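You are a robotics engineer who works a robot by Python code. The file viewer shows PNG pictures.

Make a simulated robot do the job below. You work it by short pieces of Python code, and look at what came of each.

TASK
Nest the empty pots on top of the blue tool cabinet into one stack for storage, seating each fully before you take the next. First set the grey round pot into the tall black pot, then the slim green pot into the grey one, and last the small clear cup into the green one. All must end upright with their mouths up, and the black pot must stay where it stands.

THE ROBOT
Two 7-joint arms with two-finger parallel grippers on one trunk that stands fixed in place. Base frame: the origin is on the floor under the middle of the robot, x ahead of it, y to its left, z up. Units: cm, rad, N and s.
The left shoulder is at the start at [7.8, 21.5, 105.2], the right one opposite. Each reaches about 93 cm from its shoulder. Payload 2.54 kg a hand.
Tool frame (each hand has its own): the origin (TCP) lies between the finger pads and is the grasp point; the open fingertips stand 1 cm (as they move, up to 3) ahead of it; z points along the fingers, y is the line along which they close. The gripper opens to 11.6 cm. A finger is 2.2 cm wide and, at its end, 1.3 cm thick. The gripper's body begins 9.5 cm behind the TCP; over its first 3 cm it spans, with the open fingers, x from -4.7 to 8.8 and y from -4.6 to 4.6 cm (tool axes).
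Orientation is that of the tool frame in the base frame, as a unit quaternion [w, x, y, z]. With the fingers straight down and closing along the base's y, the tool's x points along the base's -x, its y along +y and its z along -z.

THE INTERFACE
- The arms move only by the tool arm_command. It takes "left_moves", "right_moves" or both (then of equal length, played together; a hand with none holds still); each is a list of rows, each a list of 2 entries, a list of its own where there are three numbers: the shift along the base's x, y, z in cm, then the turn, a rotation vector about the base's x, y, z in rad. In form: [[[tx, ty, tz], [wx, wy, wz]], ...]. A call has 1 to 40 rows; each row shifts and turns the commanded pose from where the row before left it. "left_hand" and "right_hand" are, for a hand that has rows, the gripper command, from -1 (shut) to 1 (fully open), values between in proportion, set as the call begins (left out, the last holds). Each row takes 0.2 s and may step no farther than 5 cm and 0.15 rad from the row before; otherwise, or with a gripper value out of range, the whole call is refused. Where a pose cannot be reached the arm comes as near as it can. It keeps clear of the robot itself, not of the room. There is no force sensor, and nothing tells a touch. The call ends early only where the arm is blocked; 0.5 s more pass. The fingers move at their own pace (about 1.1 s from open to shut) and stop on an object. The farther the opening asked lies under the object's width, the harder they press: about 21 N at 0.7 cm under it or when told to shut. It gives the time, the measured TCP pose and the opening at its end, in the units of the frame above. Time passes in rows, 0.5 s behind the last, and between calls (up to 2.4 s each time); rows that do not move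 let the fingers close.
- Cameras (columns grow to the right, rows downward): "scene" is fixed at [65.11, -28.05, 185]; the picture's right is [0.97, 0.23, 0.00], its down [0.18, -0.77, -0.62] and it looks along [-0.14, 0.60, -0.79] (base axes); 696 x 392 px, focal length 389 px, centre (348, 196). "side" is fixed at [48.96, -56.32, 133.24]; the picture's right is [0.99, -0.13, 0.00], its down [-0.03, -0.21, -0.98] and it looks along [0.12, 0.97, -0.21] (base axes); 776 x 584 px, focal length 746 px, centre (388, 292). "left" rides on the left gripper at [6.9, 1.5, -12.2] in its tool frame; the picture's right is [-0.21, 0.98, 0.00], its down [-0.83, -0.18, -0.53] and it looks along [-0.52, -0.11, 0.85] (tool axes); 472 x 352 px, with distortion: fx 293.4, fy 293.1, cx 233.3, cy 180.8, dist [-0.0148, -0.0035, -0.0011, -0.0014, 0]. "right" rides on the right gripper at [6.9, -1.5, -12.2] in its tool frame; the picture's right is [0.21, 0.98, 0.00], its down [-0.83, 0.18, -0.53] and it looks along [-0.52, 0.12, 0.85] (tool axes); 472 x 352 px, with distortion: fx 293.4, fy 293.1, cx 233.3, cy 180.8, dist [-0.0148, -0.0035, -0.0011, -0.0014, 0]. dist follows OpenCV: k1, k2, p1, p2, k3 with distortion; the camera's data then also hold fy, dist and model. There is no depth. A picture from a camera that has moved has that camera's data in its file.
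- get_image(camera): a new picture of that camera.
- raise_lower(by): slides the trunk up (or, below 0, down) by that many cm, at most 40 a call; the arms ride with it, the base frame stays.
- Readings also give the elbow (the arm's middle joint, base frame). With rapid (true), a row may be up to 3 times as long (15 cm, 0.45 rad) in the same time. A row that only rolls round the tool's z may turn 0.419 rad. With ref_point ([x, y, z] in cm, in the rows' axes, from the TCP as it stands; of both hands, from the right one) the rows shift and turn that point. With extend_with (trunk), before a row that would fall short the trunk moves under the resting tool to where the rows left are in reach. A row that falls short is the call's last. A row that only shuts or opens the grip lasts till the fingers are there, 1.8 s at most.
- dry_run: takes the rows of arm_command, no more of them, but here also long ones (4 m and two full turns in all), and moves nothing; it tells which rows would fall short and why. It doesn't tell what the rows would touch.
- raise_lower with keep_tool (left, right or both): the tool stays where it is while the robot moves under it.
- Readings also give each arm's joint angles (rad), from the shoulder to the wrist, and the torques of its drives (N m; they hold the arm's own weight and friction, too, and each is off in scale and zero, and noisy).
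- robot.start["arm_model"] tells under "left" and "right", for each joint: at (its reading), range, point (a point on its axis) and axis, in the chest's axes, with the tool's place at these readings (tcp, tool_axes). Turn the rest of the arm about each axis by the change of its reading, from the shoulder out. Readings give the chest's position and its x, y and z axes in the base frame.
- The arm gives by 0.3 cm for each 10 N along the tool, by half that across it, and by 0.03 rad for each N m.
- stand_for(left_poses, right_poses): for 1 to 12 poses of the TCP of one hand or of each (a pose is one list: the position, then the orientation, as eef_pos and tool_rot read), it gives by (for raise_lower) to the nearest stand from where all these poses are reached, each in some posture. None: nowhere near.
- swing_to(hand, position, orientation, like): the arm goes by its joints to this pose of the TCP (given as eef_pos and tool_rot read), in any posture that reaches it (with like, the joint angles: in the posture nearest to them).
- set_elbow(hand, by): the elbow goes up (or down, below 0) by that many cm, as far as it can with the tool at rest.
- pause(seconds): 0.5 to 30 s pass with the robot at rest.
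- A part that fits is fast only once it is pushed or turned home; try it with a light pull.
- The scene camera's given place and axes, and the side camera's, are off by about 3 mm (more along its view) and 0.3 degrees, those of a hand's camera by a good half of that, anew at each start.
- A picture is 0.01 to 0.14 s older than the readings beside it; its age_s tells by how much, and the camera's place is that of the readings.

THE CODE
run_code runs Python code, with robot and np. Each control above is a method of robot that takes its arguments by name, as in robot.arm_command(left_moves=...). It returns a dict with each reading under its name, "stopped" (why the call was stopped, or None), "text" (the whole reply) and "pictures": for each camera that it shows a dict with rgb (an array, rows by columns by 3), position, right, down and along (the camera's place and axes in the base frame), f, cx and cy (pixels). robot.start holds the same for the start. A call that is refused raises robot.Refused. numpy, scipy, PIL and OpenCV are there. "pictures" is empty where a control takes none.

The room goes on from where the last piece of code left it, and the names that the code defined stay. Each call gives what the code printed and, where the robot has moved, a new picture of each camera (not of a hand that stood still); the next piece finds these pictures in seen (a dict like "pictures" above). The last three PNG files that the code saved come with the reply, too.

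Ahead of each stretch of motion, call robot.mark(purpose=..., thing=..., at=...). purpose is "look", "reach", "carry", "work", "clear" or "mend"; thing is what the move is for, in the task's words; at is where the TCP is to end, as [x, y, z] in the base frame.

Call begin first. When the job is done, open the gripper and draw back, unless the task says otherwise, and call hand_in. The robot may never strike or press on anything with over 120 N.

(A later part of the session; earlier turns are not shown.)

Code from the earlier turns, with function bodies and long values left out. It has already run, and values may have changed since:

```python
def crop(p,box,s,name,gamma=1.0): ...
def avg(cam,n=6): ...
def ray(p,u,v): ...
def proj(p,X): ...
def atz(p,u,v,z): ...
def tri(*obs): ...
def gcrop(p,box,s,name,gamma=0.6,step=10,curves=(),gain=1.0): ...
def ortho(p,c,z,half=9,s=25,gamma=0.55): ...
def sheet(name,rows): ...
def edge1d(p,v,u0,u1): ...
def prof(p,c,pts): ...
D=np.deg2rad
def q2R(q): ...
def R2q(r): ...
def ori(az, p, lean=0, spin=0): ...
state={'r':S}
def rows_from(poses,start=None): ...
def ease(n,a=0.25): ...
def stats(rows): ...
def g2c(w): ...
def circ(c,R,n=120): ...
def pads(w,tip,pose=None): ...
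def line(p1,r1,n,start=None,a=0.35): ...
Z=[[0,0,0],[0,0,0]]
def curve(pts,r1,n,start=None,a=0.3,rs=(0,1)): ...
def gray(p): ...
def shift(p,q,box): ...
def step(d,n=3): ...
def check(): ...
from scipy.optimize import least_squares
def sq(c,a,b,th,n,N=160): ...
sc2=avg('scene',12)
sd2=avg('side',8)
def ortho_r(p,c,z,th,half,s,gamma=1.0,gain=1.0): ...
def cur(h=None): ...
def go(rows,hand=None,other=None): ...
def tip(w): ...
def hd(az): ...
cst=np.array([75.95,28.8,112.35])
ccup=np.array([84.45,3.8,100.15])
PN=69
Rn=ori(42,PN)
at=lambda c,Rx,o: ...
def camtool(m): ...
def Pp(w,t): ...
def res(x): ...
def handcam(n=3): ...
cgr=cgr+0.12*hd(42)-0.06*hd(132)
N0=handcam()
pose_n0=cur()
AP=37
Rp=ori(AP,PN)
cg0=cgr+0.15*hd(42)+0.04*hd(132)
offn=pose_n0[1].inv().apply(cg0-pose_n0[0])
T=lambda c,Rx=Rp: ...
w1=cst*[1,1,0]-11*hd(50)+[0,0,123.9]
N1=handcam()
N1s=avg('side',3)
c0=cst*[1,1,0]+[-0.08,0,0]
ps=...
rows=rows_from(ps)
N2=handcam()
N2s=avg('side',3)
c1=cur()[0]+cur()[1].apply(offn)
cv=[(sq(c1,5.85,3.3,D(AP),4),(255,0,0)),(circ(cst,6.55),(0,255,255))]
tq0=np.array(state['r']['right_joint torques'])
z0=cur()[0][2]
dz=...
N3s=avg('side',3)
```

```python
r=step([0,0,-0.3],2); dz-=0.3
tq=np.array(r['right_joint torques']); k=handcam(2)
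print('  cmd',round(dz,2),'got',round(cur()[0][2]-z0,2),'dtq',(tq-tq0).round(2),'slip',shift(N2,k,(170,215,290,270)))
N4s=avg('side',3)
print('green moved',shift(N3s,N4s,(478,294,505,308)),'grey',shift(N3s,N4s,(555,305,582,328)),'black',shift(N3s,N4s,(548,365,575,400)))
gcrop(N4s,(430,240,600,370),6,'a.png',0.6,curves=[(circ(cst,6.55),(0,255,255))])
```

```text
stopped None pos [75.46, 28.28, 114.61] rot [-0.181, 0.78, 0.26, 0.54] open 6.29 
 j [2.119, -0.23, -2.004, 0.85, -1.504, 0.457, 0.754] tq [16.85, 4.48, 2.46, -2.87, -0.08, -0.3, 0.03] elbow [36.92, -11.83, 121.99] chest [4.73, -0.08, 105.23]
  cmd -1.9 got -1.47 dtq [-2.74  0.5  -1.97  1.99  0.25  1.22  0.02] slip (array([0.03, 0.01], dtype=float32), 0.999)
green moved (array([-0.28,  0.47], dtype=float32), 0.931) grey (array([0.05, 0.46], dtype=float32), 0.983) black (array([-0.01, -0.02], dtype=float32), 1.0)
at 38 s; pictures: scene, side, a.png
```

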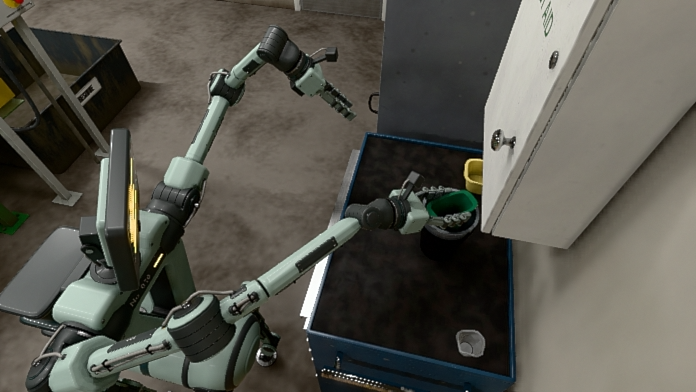

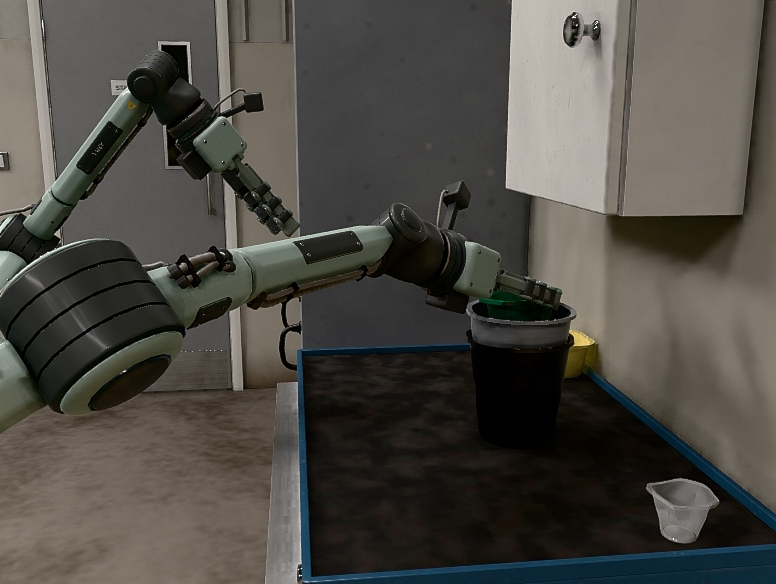

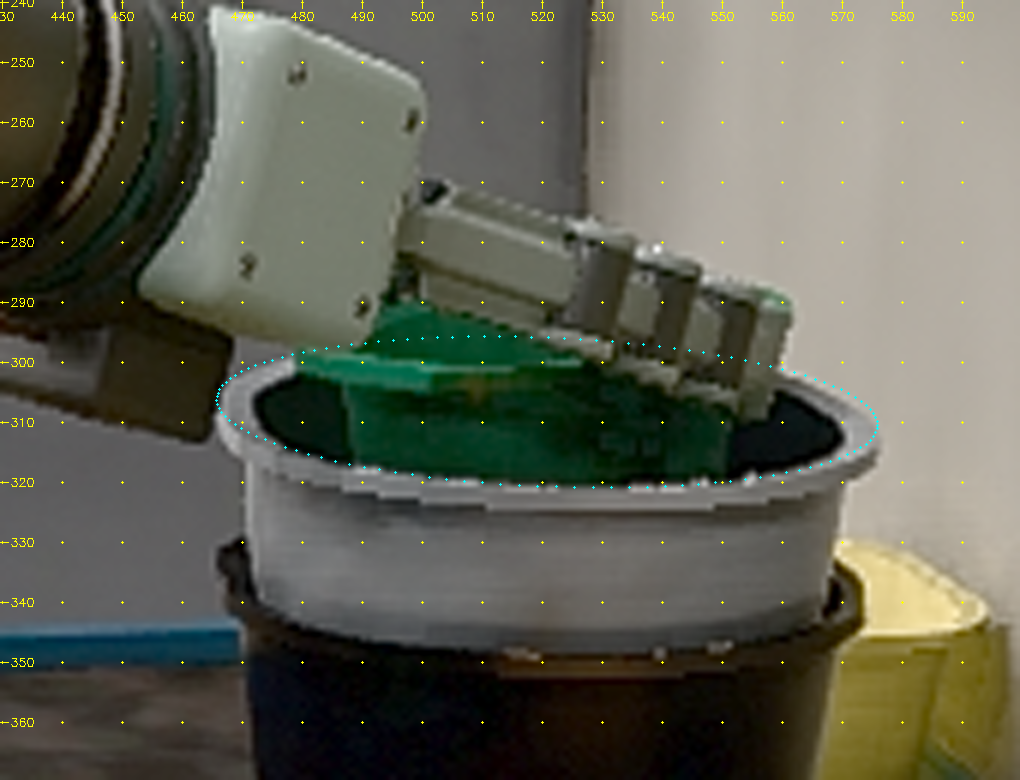

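```python
robot.mark(purpose='clear',thing='slim green pot',at=[69.5,23.8,119.5])
r=go([[[0,0,0.2],[0,0,0]]]*2+[Z],g2c(7.9))
k=handcam(); N5s=avg('side',3)
print('slip',shift(N2,k,(170,215,290,270)),'green moved',shift(N3s,N5s,(478,294,505,308)))
c1=np.array([76.0,28.75,114.2])
cv=[(sq(c1,5.85,3.3,D(AP),4),(255,0,0)),(circ(cst,6.55),(0,255,255))]
gcrop(N5s,(430,240,600,370),6,'a.png',0.6,curves=cv)
gcrop(k,(80,40,380,340),3,'b.png',0.6,curves=cv)
```

```text
stopped None pos [75.36, 28.46, 114.64] rot [-0.182, 0.782, 0.26, 0.536] open 7.88 
 j [2.117, -0.232, -1.993, 0.843, -1.491, 0.469, 0.737] tq [20.01, 4.28, 3.78, -4.88, -0.35, -1.33, 0.06] elbow [36.92, -11.87, 121.82] chest [4.76, -0.07, 105.21]
slip (array([3.9 , 0.81], dtype=float32), 0.99) green moved (array([-0.34,  0.16], dtype=float32), 0.935)
at 39 s; pictures: scene, right, side, a.png, b.png
```

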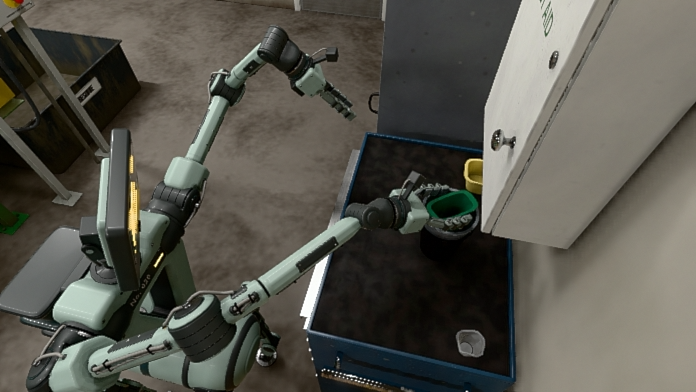

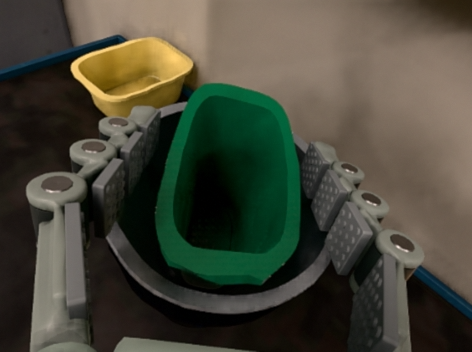

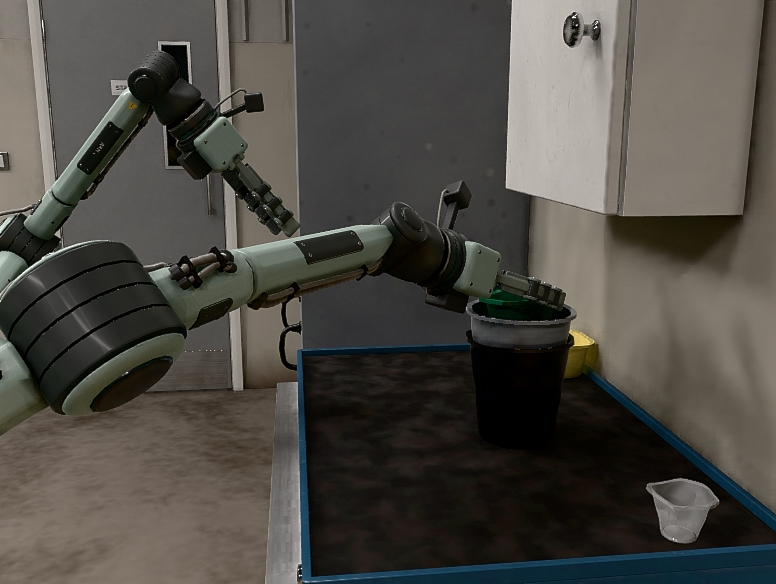

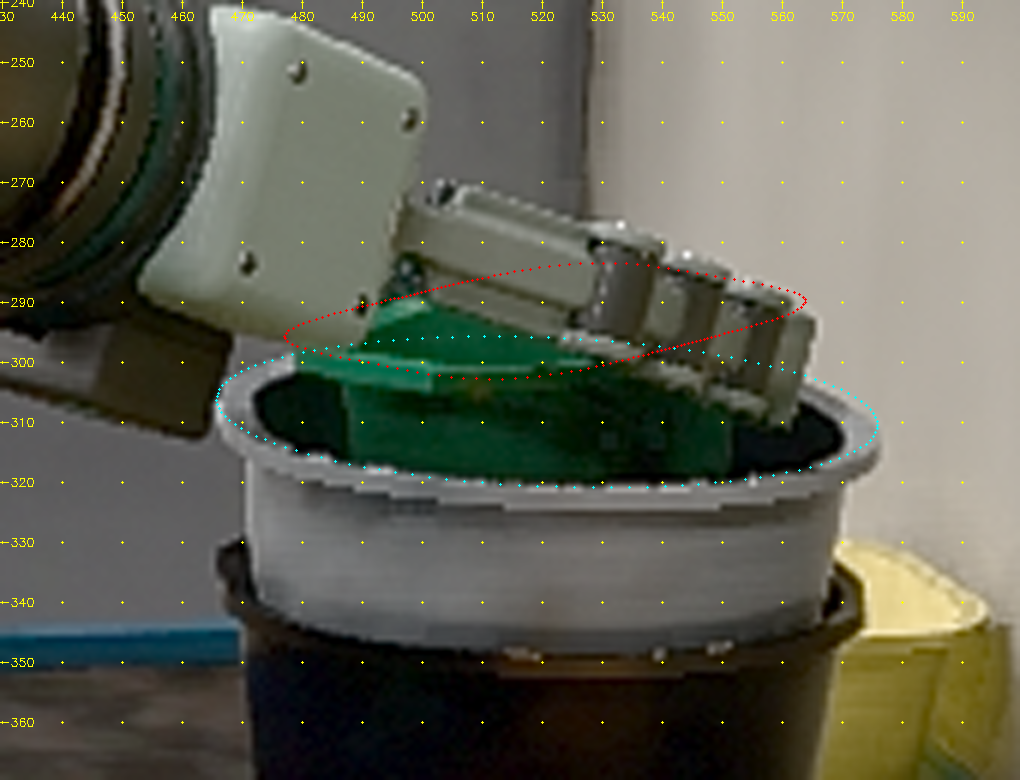

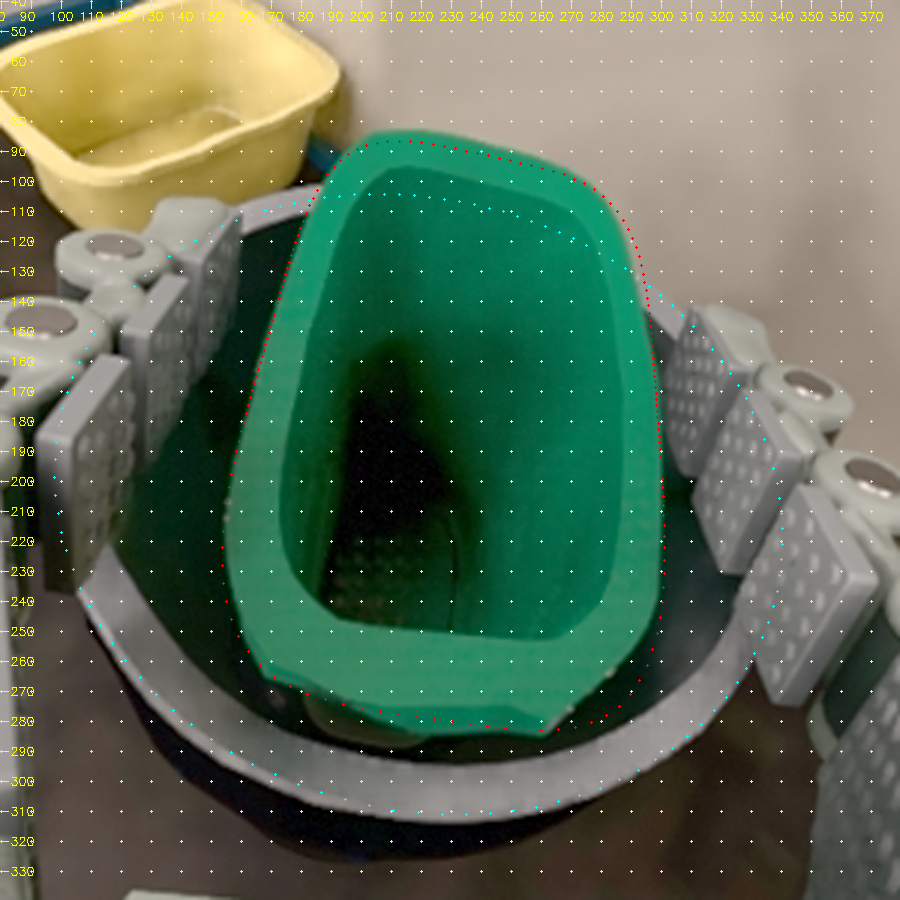

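```python
Gk=k; Gpose=cur()
PC=65; AC=9; Rc=ori(AC,PC)
tcp_c=ccup+[0,0,-0.8]+0.9*hd(AC)-Rc.apply([-1.1,0,2.8])
pre_c=tcp_c+[0,0,3.8]-3.5*hd(AC)
p0,_=cur()
ps=curve([p0+[0,0,2.6]-1.2*hd(AP),p0+[0,0,4.3]-4.5*hd(AP),[72,16,117.5],[75,7,111],pre_c],Rc,20,rs=(0.2,1.0))
for p,rr in ps:
    f=p+rr.apply([-1.1,-5.0,2.4]); print(p.round(1),'left tip',f.round(1),round(np.linalg.norm((f-cst)[:2]),1))
rows=rows_from(ps);print(stats(rows)); t=robot.dry_run(right_moves=rows)['text']; print(t)
assert 'every' in t
robot.mark(purpose='reach',thing='small clear cup',at=tcp_c.round(1).tolist())
r=go(rows)
C0=handcam(4); C0s=avg('side',4); C0c=avg('scene',4)
sheet('a.png',[[ortho_r(C0,ccup,100.15,D(AC),5,80)]])
gcrop(C0s,(440,260,600,370),7,'b.png',0.6,curves=cv)
gcrop(C0c,(400,160,510,265),8,'c.png',0.5,curves=cv)
```

```text
[ 75.3  28.4 115.2] left tip [ 73.7  33.5 113.3] 5.2
[ 75.   28.2 116. ] left tip [ 73.5  33.3 114.2] 5.1
[ 74.5  27.8 117.1] left tip [ 73.   32.9 115.2] 5.1
[ 73.3  27.1 118.1] left tip [ 71.7  32.2 116.3] 5.4
[ 71.8  25.9 118.9] left tip [ 70.2  31.  117.1] 6.1
[ 71.8  24.  118.8] left tip [ 70.4  29.2 117. ] 5.6
[ 71.8  21.6 118.6] left tip [ 70.6  26.8 116.7] 5.7
[ 71.9  19.  118.1] left tip [ 70.9  24.2 116.3] 6.8
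[ 72.   16.6 117.6] left tip [ 71.1  21.8 115.8] 8.5
[ 72.2  14.5 116.9] left tip [ 71.5  19.8 115.1] 10.1
[ 72.6  12.4 115.8] left tip [ 72.2  17.7 113.9] 11.7
[ 73.3  10.5 114.3] left tip [ 73.   15.8 112.4] 13.3
[ 74.    8.7 112.7] left tip [ 74.   14.  110.8] 14.9
[ 74.9   7.2 111.2] left tip [ 75.1  12.5 109.2] 16.3
[ 75.9   5.8 109.7] left tip [ 76.3  11.1 107.7] 17.7
[ 77.    4.8 108.3] left tip [ 77.6  10.1 106.3] 18.8
[ 78.    4.1 107.2] left tip [ 78.7   9.3 105.2] 19.7
[ 78.9   3.6 106.3] left tip [ 79.7   8.8 104.3] 20.4
[ 79.5   3.2 105.7] left tip [ 80.4   8.4 103.7] 20.8
[ 79.8   3.1 105.3] left tip [ 80.7   8.3 103.3] 21.1
(20, np.float64(2.64), np.float64(0.04))
every row is in reach
stopped None pos [79.92, 2.99, 105.4] rot [-0.037, 0.842, 0.066, 0.534] open 7.88 
 j [2.154, 0.159, -2.175, 1.356, -2.094, 0.728, 1.494] tq [20.4, 1.77, 5.08, -3.77, -1.06, -0.4, 0.02] elbow [37.56, -25.21, 123.5] chest [4.84, -0.05, 105.31]
at 43 s; pictures: scene, right, side, a.png, b.png, c.png
```

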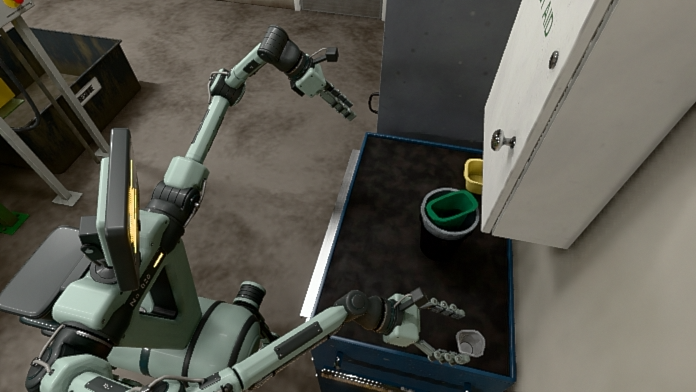

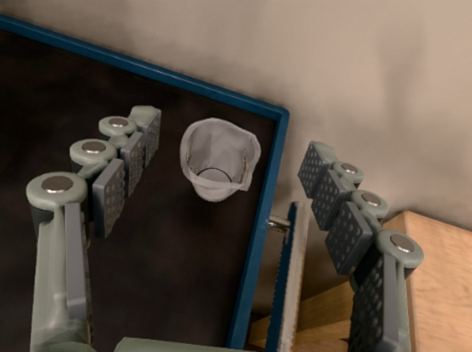

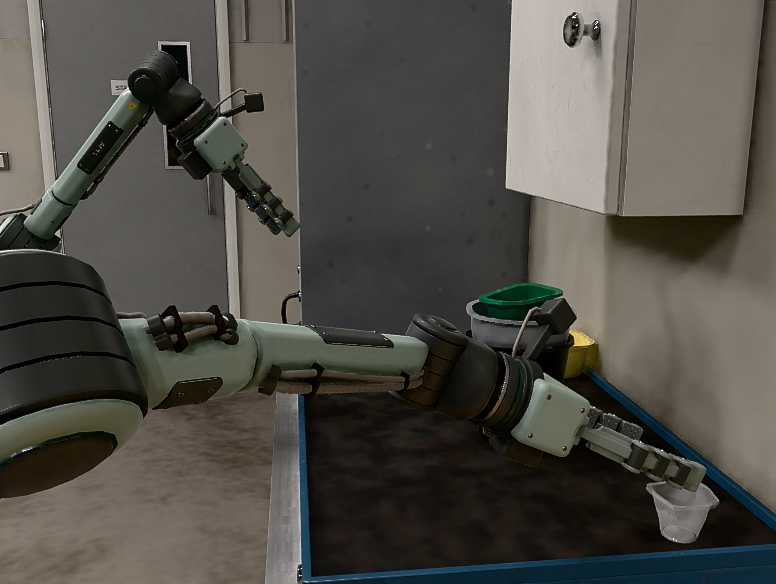

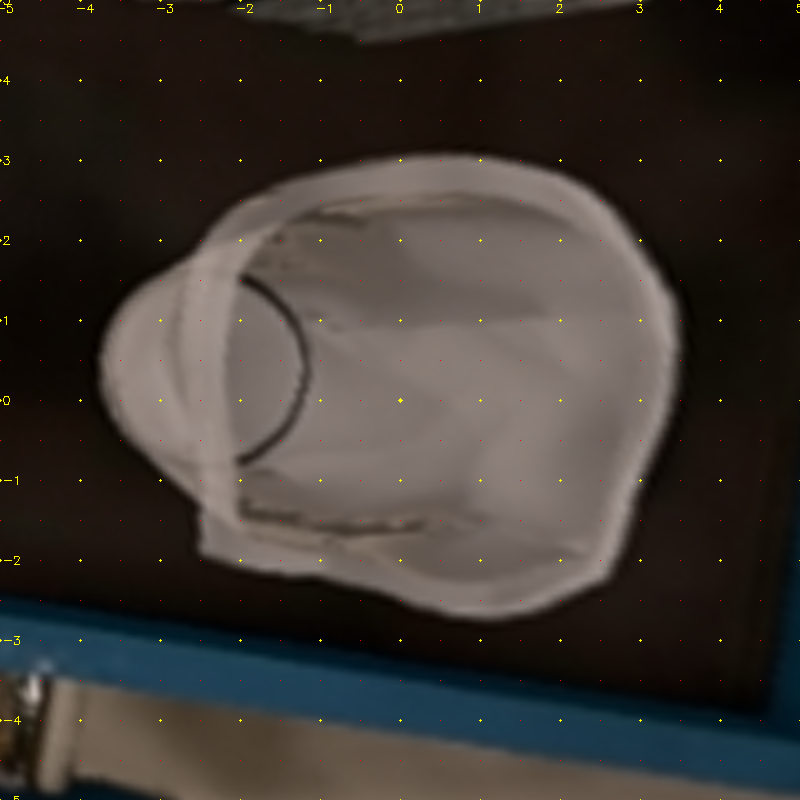

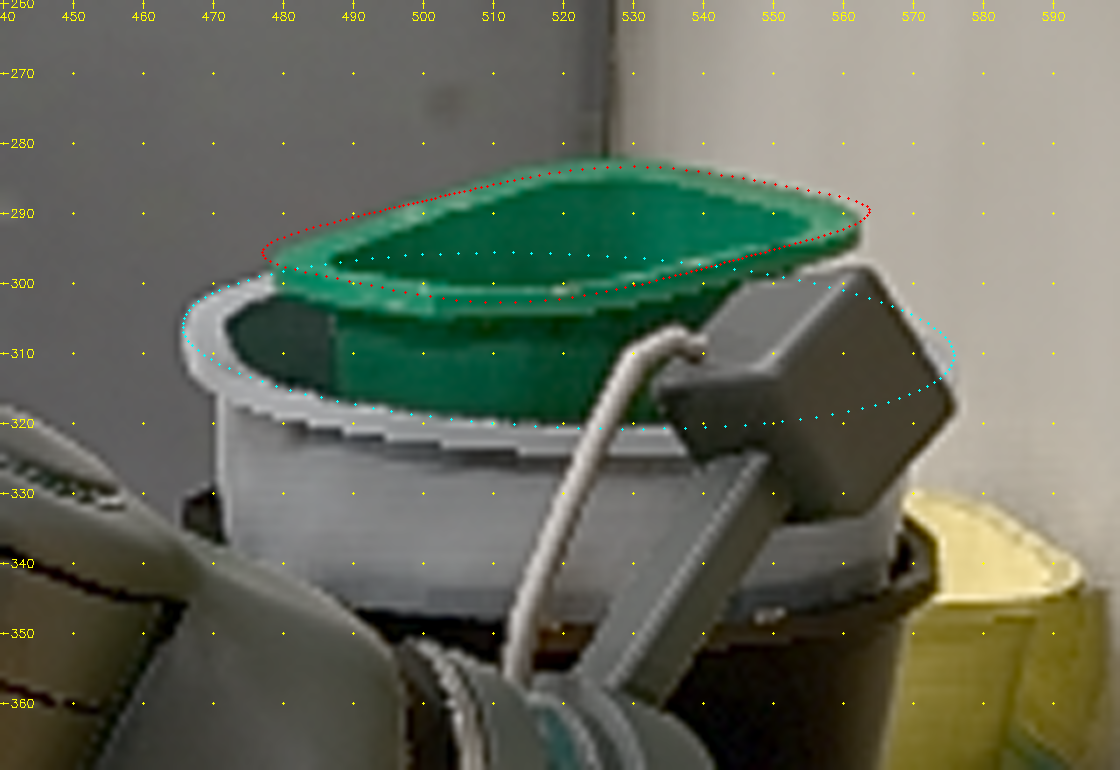

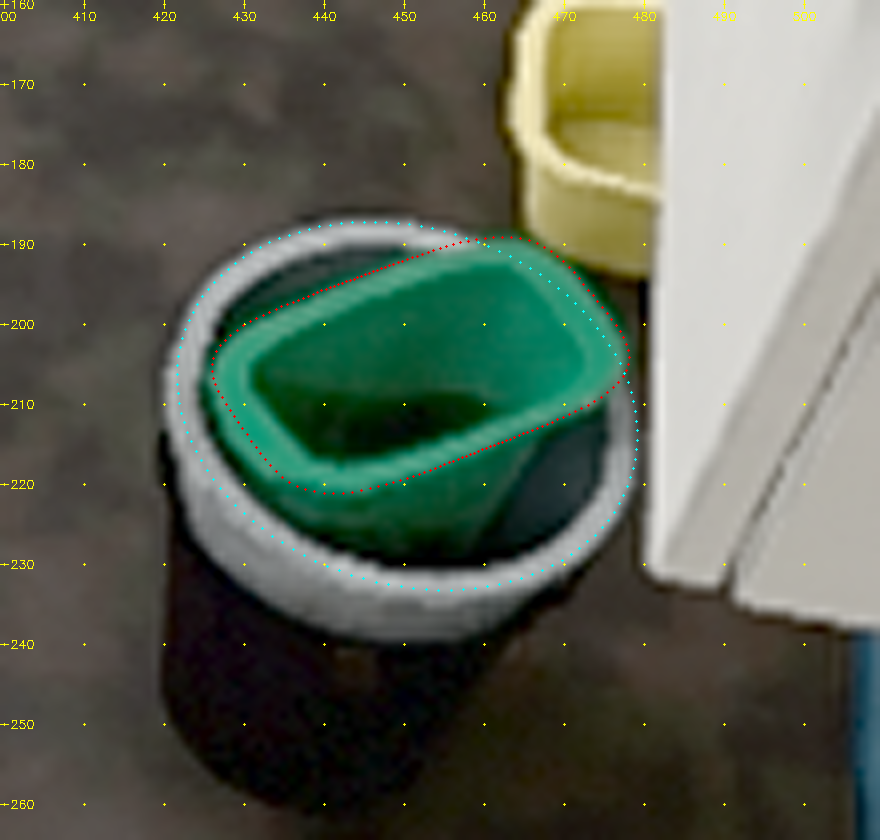

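```python
gcrop(C0,(170,105,275,210),10,'a.png',0.9,step=5,gain=1.5)
gcrop(sd2,(640,470,730,550),12,'b.png',1.0,step=5,gain=1.4)
```

```text
at 43 s; pictures: a.png, b.png
```

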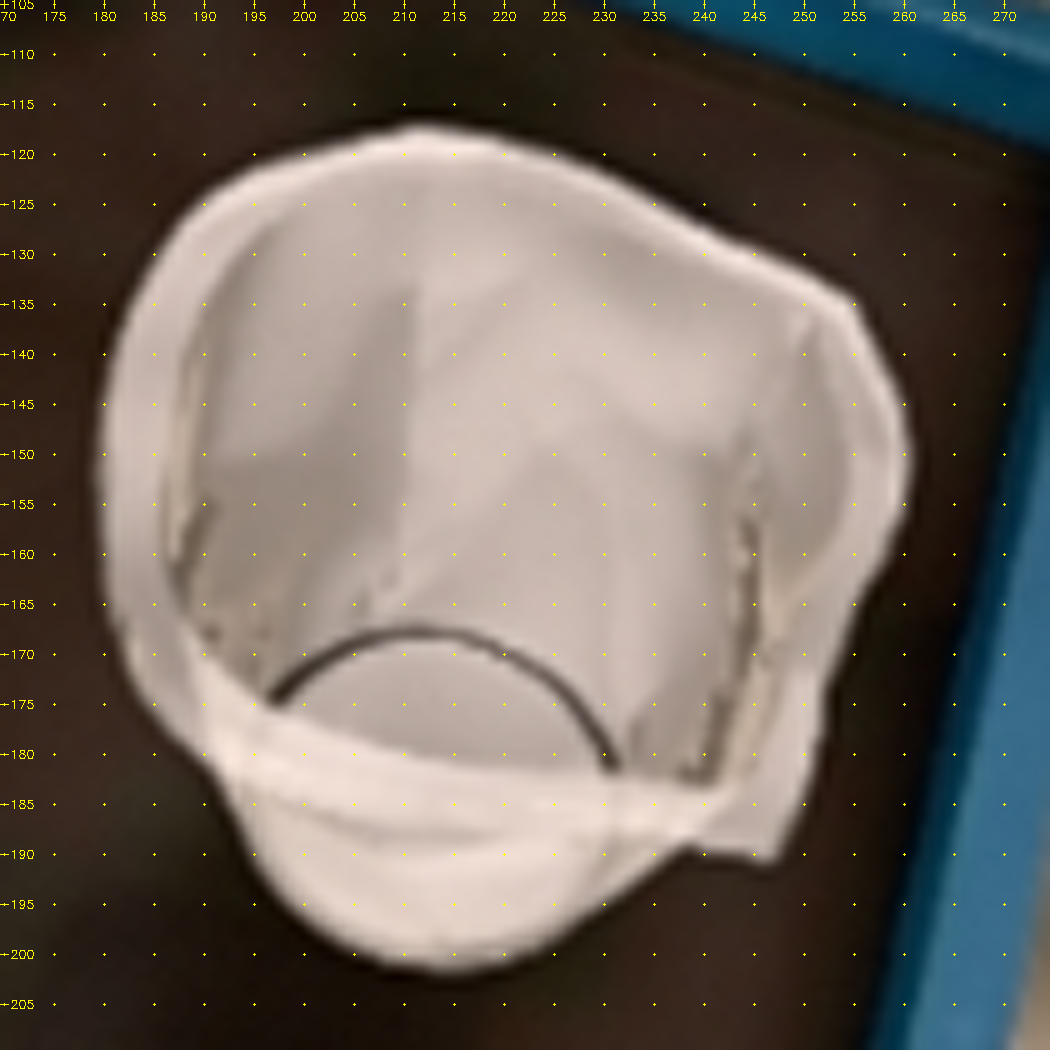

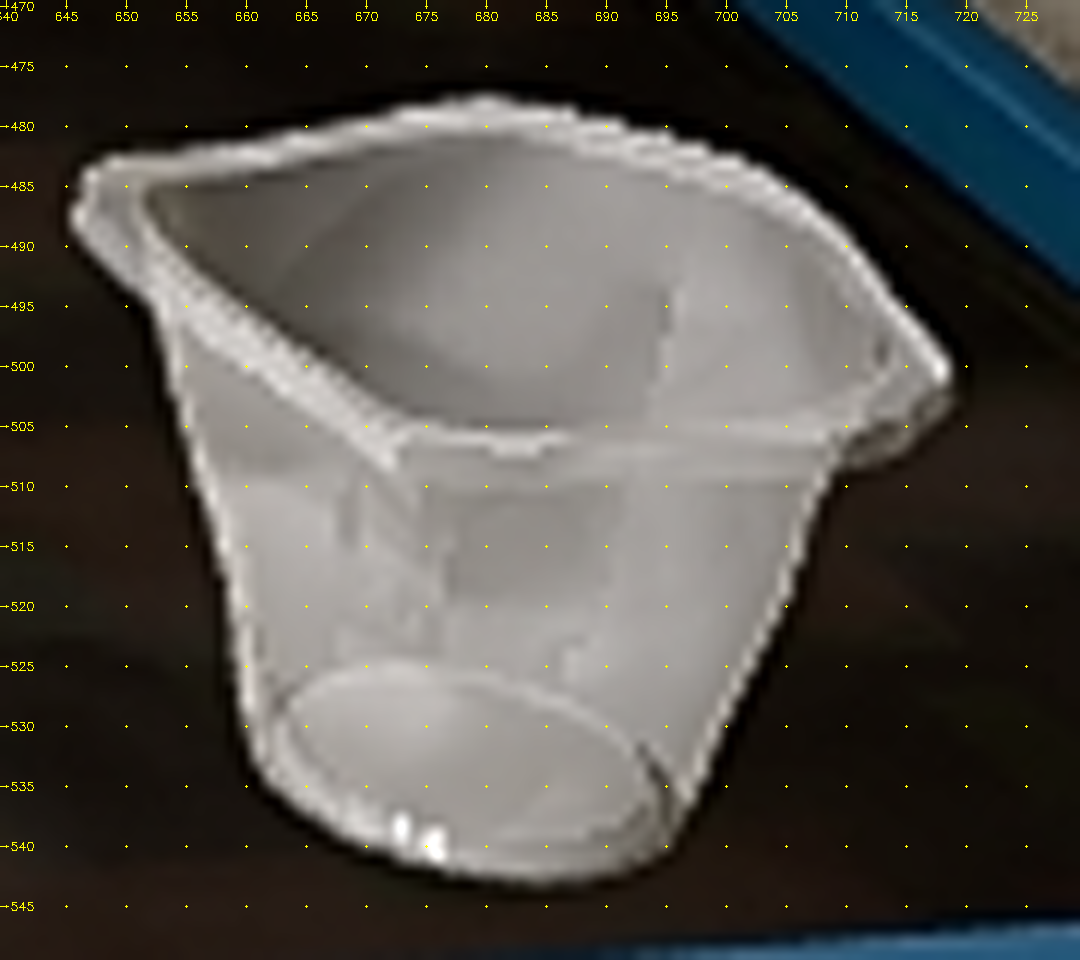

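```python
hp=np.array([(212,117),(222,119),(232,123),(242,128.3),(250,131.5),(255.3,135),(259,142),(260.8,150),(259.5,158),(256,165),(252.5,173),(251,182),(247.5,190.5),(240,189.5),(228,188),(215,188),(203,186.5),(192,182),(184.5,175.5),(180.5,166),(179.2,154),(180,142),(183.5,132),(190,124.3),(200,120)],float)
sp=np.array([(646,486),(647,483.5),(651,482.3),(660,481.3),(670,478.8),(680,477.3),(690,479.3),(700,482),(706,485),(711,489.5),(716,496.5),(718.8,500.5),(715,504),(708,506.5),(696,507),(684,507.2),(672.5,508),(664,502.5),(655,496),(649,490.5)],float)
ph=np.linspace(0,2*np.pi,400,endpoint=False)
def basis(n): return np.c_[np.ones_like(ph),*[f(k*ph) for k in range(1,n+1) for f in (np.cos,np.sin)]]
Br,Bz=basis(8),basis(4)
def rim(x):
    rr=Br@x[:17]; return np.c_[ccup[0]+rr*np.cos(ph+D(AC)),ccup[1]+rr*np.sin(ph+D(AC)),Bz@x[17:]]
def dist(P,Q):
    a=Q;b=np.roll(Q,-1,0);ab=b-a
    t=np.clip(((P[:,None]-a)*ab).sum(2)/(ab*ab).sum(1),0,1); d=P[:,None]-(a+t[...,None]*ab); n=np.linalg.norm(d,axis=2); i=n.argmin(1)
    s=np.sign(ab[i,0]*d[np.arange(len(P)),i,1]-ab[i,1]*d[np.arange(len(P)),i,0]); return n.min(1)*s
def res(x):
    C=rim(x); return np.r_[dist(hp,proj(C0,C)),dist(sp,proj(sd2,C)),x[3:17]*2,x[18:]*3]
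x0=np.zeros(26);x0[0]=3;x0[17]=100.2
f=least_squares(res,x0); print(np.abs(f.fun[:45]).max().round(2))
RIM=rim(f.x); loc=np.c_[(RIM-ccup)@hd(AC),(RIM-ccup)@hd(AC+90),RIM[:,2]]
print(loc[::16].round(2)); print('centre',loc.mean(0).round(2))
for a in range(-30,120,5):
    u=loc[:,:2]@[-np.sin(D(a)),np.cos(D(a))]; v=loc[:,:2]@[np.cos(D(a)),np.sin(D(a))]
    print(a,'width',(u.max()-u.min()).round(2),'contacts along',v[u.argmax()].round(2),v[u.argmin()].round(2),'mid',((u.max()+u.min())/2).round(2))
print('bottom',tri((C0,214,184.5),(sd2,678.5,533.5)))
gcrop(sc2,(450,322,492,364),16,'a.png',0.8,curves=[(RIM,(255,0,0))])
```

```text
2.2
[[  3.86   0.    99.67]
 [  3.97   1.02  99.63]
 [  3.41   1.87  99.8 ]
 [  2.66   2.49 100.04]
 [  1.84   2.91 100.14]
 [  1.     3.09 100.07]
 [  0.19   3.09  99.95]
 [ -0.56   2.95  99.96]
 [ -1.3    2.76 100.12]
 [ -2.06   2.49 100.31]
 [ -2.64   1.92 100.36]
 [ -2.81   1.11 100.18]
 [ -2.61   0.33  99.91]
 [ -2.32  -0.29  99.73]
 [ -2.34  -0.92  99.76]
 [ -2.39  -1.74  99.93]
 [ -1.85  -2.23 100.07]
 [ -1.04  -2.21 100.1 ]
 [ -0.45  -2.33 100.04]
 [  0.17  -2.64 100.04]
 [  0.89  -2.72 100.17]
 [  1.65  -2.6  100.36]
 [  2.31  -2.17 100.43]
 [  2.68  -1.47 100.27]
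 [  3.17  -0.81  99.95]]
centre [  0.22   0.15 100.04]
-30 width 6.4 contacts along 0.76 -0.73 mid 0.3
-25 width 6.26 contacts along 0.78 -0.93 mid 0.3
-20 width 6.1 contacts along 0.79 -1.12 mid 0.31
-15 width 5.93 contacts along 0.81 -1.26 mid 0.33
-10 width 5.81 contacts along 0.77 0.85 mid 0.32
-5 width 5.82 contacts along 0.63 0.8 mid 0.25
0 width 5.84 contacts along 0.54 0.75 mid 0.19
5 width 5.86 contacts along 0.51 0.79 mid 0.14
10 width 5.89 contacts along 0.44 0.88 mid 0.08
15 width 5.94 contacts along -0.74 0.82 mid 0.03
20 width 6.08 contacts along -0.78 0.76 mid 0.03
25 width 6.21 contacts along -0.71 0.65 mid 0.03
30 width 6.31 contacts along -0.59 0.48 mid 0.03
35 width 6.39 contacts along -0.47 0.3 mid 0.04
40 width 6.44 contacts along -0.29 0.13 mid 0.05
45 width 6.47 contacts along -0.1 -0.05 mid 0.05
50 width 6.46 contacts along 0.03 -0.23 mid 0.06
55 width 6.45 contacts along 0.21 2.01 mid 0.05
60 width 6.6 contacts along 0.39 1.86 mid -0.05
65 width 6.71 contacts along 0.57 1.7 mid -0.15
70 width 6.8 contacts along 0.69 1.52 mid -0.24
75 width 6.86 contacts along 0.86 1.33 mid -0.34
80 width 6.88 contacts along 0.97 1.13 mid -0.44
85 width 6.88 contacts along 1.12 0.86 mid -0.52
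90 width 6.84 contacts along 1.22 0.64 mid -0.61
95 width 6.78 contacts along 1.3 0.41 mid -0.69
100 width 6.76 contacts along -1.24 0.12 mid -0.72
105 width 6.86 contacts along -1.06 -0.11 mid -0.67
110 width 6.92 contacts along -0.86 -0.34 mid -0.62
115 width 6.96 contacts along -0.71 -0.56 mid -0.57
bottom (array([84.42,  3.83, 96.03]), [array([-0.4,  0.9]), array([ 0.8, -0.4])])
at 43 s; pictures: a.png
```

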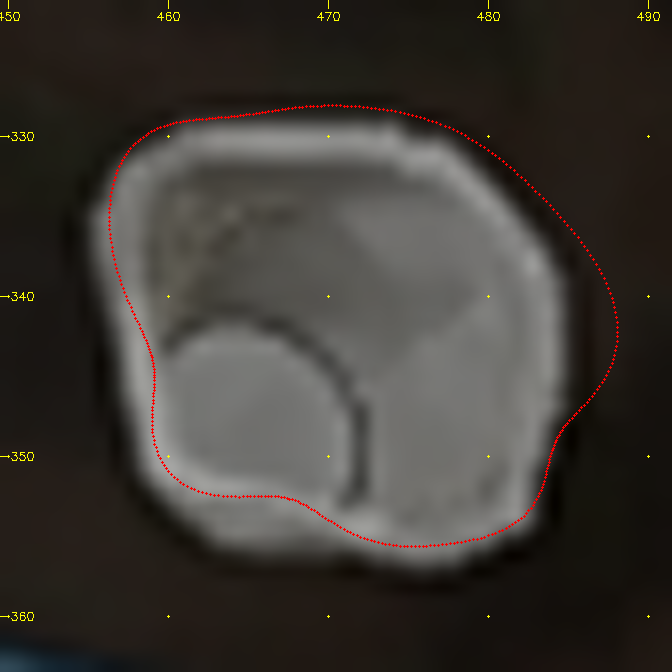

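```python
cp=np.array([(470,329.3),(476,330.1),(480,333.2),(483.8,338),(484.5,343),(483.8,349),(482.3,354.3),(477,356.3),(470,355),(463,353.8),(459,351),(457.6,344),(455.9,336),(457.7,331.7),(462,329.6)],float)
def res(x):
    C=rim(x[:26]); return np.r_[dist(hp,proj(C0,C)+x[30:32]),dist(sp,proj(sd2,C)+x[26:28]),2.5*dist(cp,proj(sc2,C)+x[28:30]),x[3:17]*2,x[18:26]*3,x[26:28]/1.5,x[28:30]/0.7,x[30:32]/1.0]
x0=np.zeros(32);x0[0]=3;x0[17]=100.2
f=least_squares(res,x0); print(np.abs(f.fun[:60]).max().round(2),f.x[26:].round(1))
RIM=rim(f.x[:26]); loc=np.c_[(RIM-ccup)@hd(AC),(RIM-ccup)@hd(AC+90),RIM[:,2]]
print(loc[::16].round(2)); print('centre',loc.mean(0).round(2))
for a in range(-30,120,5):
    u=loc[:,:2]@[-np.sin(D(a)),np.cos(D(a))]; v=loc[:,:2]@[np.cos(D(a)),np.sin(D(a))]
    print(a,'width',(u.max()-u.min()).round(2),'contacts along',v[u.argmax()].round(2),v[u.argmin()].round(2),'mid',((u.max()+u.min())/2).round(2))
sheet('a.png',[[ortho_r(Gk,(76.0,28.75),114.3,D(AP),7,60,gain=1.8)]])
```

```text
1.22 [-1.   1.4 -0.1  1.  -0.2 -0.9]
[[  3.02   0.   100.41]
 [  3.1    0.8  100.43]
 [  2.86   1.57 100.42]
 [  2.41   2.26 100.37]
 [  1.77   2.8  100.29]
 [  0.99   3.05 100.19]
 [  0.19   3.04 100.13]
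 [ -0.56   2.92 100.15]
 [ -1.32   2.8  100.23]
 [ -2.07   2.51 100.34]
 [ -2.66   1.93 100.42]
 [ -2.97   1.17 100.43]
 [ -2.94   0.37 100.37]
 [ -2.72  -0.34 100.29]
 [ -2.68  -1.06 100.22]
 [ -2.54  -1.85 100.18]
 [ -1.86  -2.25 100.17]
 [ -1.05  -2.24 100.18]
 [ -0.46  -2.4  100.2 ]
 [  0.17  -2.68 100.24]
 [  0.88  -2.72 100.29]
 [  1.64  -2.58 100.34]
 [  2.29  -2.15 100.37]
 [  2.59  -1.43 100.39]
 [  2.76  -0.71 100.4 ]]
centre [3.000e-02 1.100e-01 1.003e+02]
-30 width 6.28 contacts along 0.14 -0.9 mid 0.17
-25 width 6.17 contacts along 0.27 -1.1 mid 0.2
-20 width 6.05 contacts along 0.35 -1.25 mid 0.24
-15 width 5.89 contacts along 0.48 -1.38 mid 0.28
-10 width 5.79 contacts along 0.55 0.76 mid 0.28
-5 width 5.8 contacts along 0.62 0.67 mid 0.22
0 width 5.8 contacts along 0.69 0.61 mid 0.17
5 width 5.8 contacts along 0.65 0.64 mid 0.11
10 width 5.84 contacts along -0.61 0.73 mid 0.07
15 width 5.97 contacts along -0.7 0.77 mid 0.07
20 width 6.09 contacts along -0.63 0.7 mid 0.06
25 width 6.2 contacts along -0.56 0.59 mid 0.06
30 width 6.29 contacts along -0.44 0.47 mid 0.06
35 width 6.36 contacts along -0.36 0.3 mid 0.06
40 width 6.41 contacts along -0.23 0.13 mid 0.06
45 width 6.43 contacts along -0.1 -0.05 mid 0.07
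50 width 6.42 contacts along -0.02 -0.22 mid 0.08
55 width 6.39 contacts along 0.11 -0.35 mid 0.09
60 width 6.34 contacts along 0.19 -0.52 mid 0.1
65 width 6.26 contacts along 0.32 -0.69 mid 0.12
70 width 6.17 contacts along 0.39 -0.8 mid 0.13
75 width 6.1 contacts along 0.52 0.88 mid 0.13
80 width 6.12 contacts along 0.64 0.83 mid 0.06
85 width 6.13 contacts along 0.76 0.71 mid 0.0
90 width 6.12 contacts along 0.87 0.59 mid -0.06
95 width 6.08 contacts along 0.93 0.47 mid -0.12
100 width 6.08 contacts along -1.03 0.35 mid -0.16
105 width 6.19 contacts along -0.88 0.22 mid -0.13
110 width 6.28 contacts along -0.72 0.14 mid -0.1
115 width 6.34 contacts along -0.5 0.11 mid -0.08
at 43 s; pictures: a.png
```

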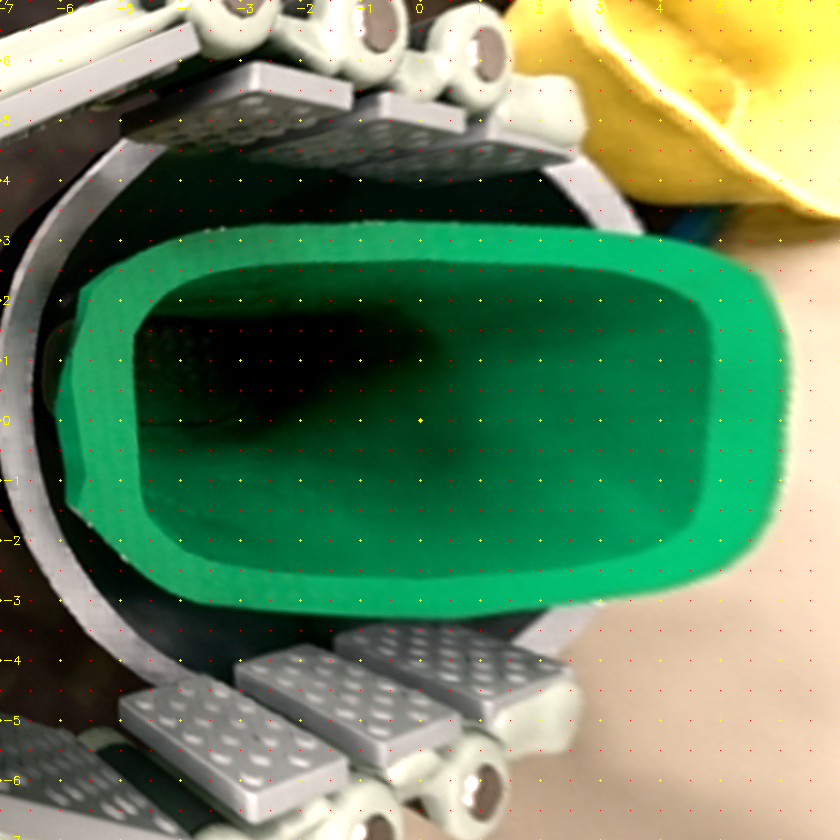

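```python
corner=ccup*[1,1,0]+1.15*hd(AC)+0.17*hd(AC+90)+[0,0,99.45]
tcp_c=corner-Rc.apply([-1.1,0,2.8])
r=go(rows_from(line(tcp_c,Rc,7)),g2c(7.4)); print(tcp_c)
C1=handcam(3); C1s=avg('side',3)
cv=[(RIM,(255,0,0)),(pads(7.4,2.5),(0,255,255))]
gcrop(C1s,(630,450,760,550),8,'a.png',0.7,curves=cv)
gcrop(C1,(110,80,360,260),4,'b.png',0.7,curves=cv)
```

```text
stopped None pos [83.56, 3.81, 101.44] rot [-0.042, 0.841, 0.064, 0.536] open 7.36 
 j [2.032, 0.099, -2.18, 1.203, -2.149, 0.672, 1.494] tq [22.61, 1.37, 5.44, -4.1, -1.0, -0.28, 0.03] elbow [39.62, -23.25, 119.62] chest [4.85, -0.05, 105.31]
[ 83.5119854    3.82355215 101.6302697 ]
at 45 s; pictures: scene, right, side, a.png, b.png
```

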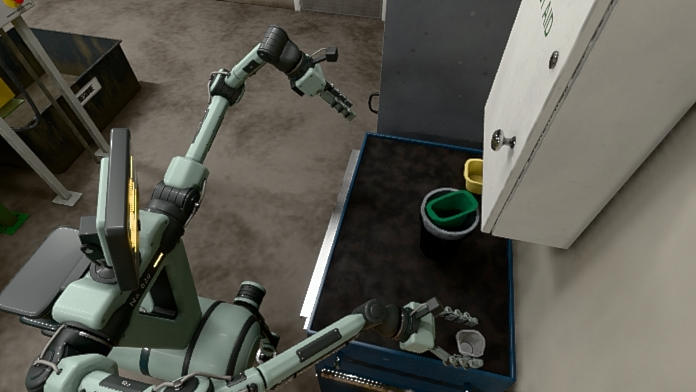

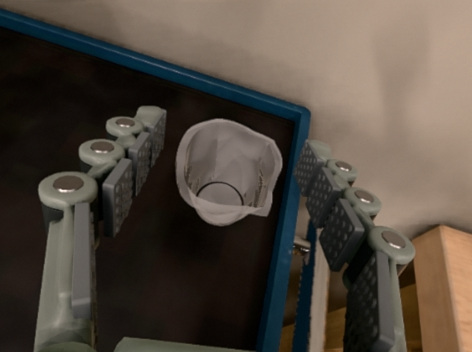

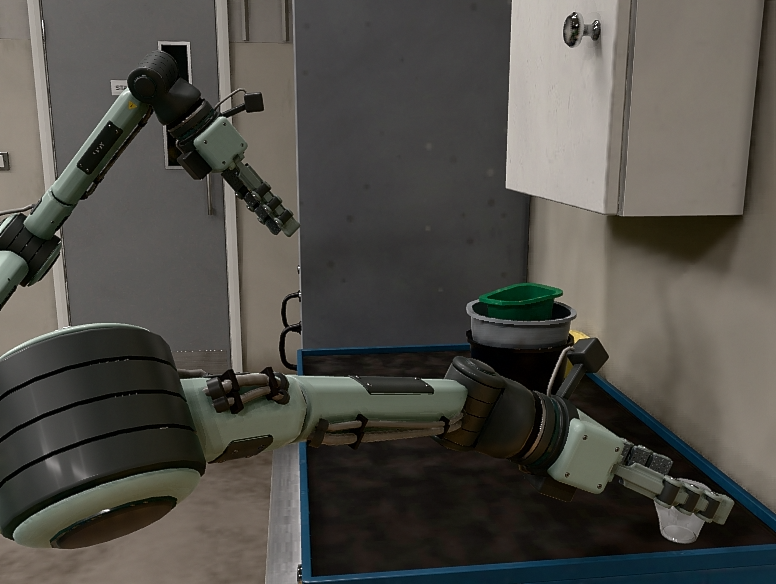

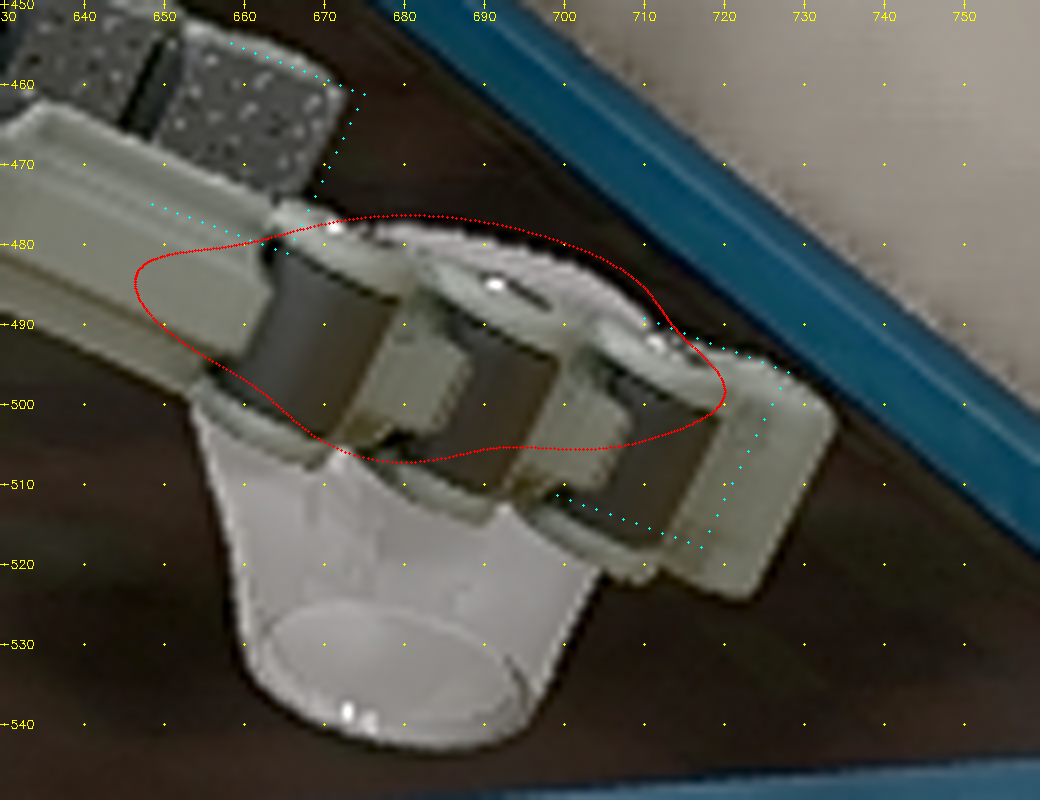

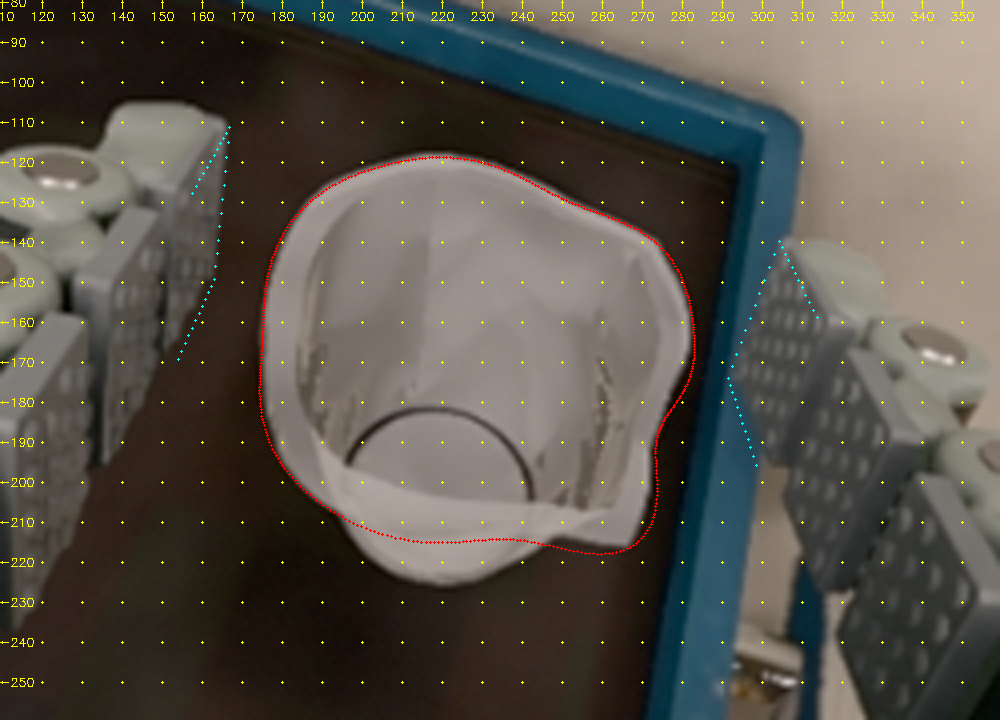

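```python
r=go([Z],g2c(5.3))
C2=handcam(3); C2s=avg('side',3); pose_c0=cur()
w=r['right_opening']
cv=[(RIM,(255,0,0)),(pads(w,2.8),(0,255,255))]
gcrop(C2s,(630,450,760,550),8,'a.png',0.7,curves=cv)
gcrop(C2,(110,80,360,260),4,'b.png',0.7,curves=cv)
```

```text
stopped None pos [83.53, 3.85, 101.48] rot [-0.045, 0.84, 0.069, 0.536] open 5.49 
 j [2.033, 0.103, -2.18, 1.204, -2.149, 0.663, 1.487] tq [22.11, 1.43, 4.98, -4.32, -0.89, -0.21, 0.09] elbow [39.71, -23.56, 119.94] chest [4.84, -0.05, 105.31]
at 46 s; pictures: scene, right, side, a.png, b.png
```

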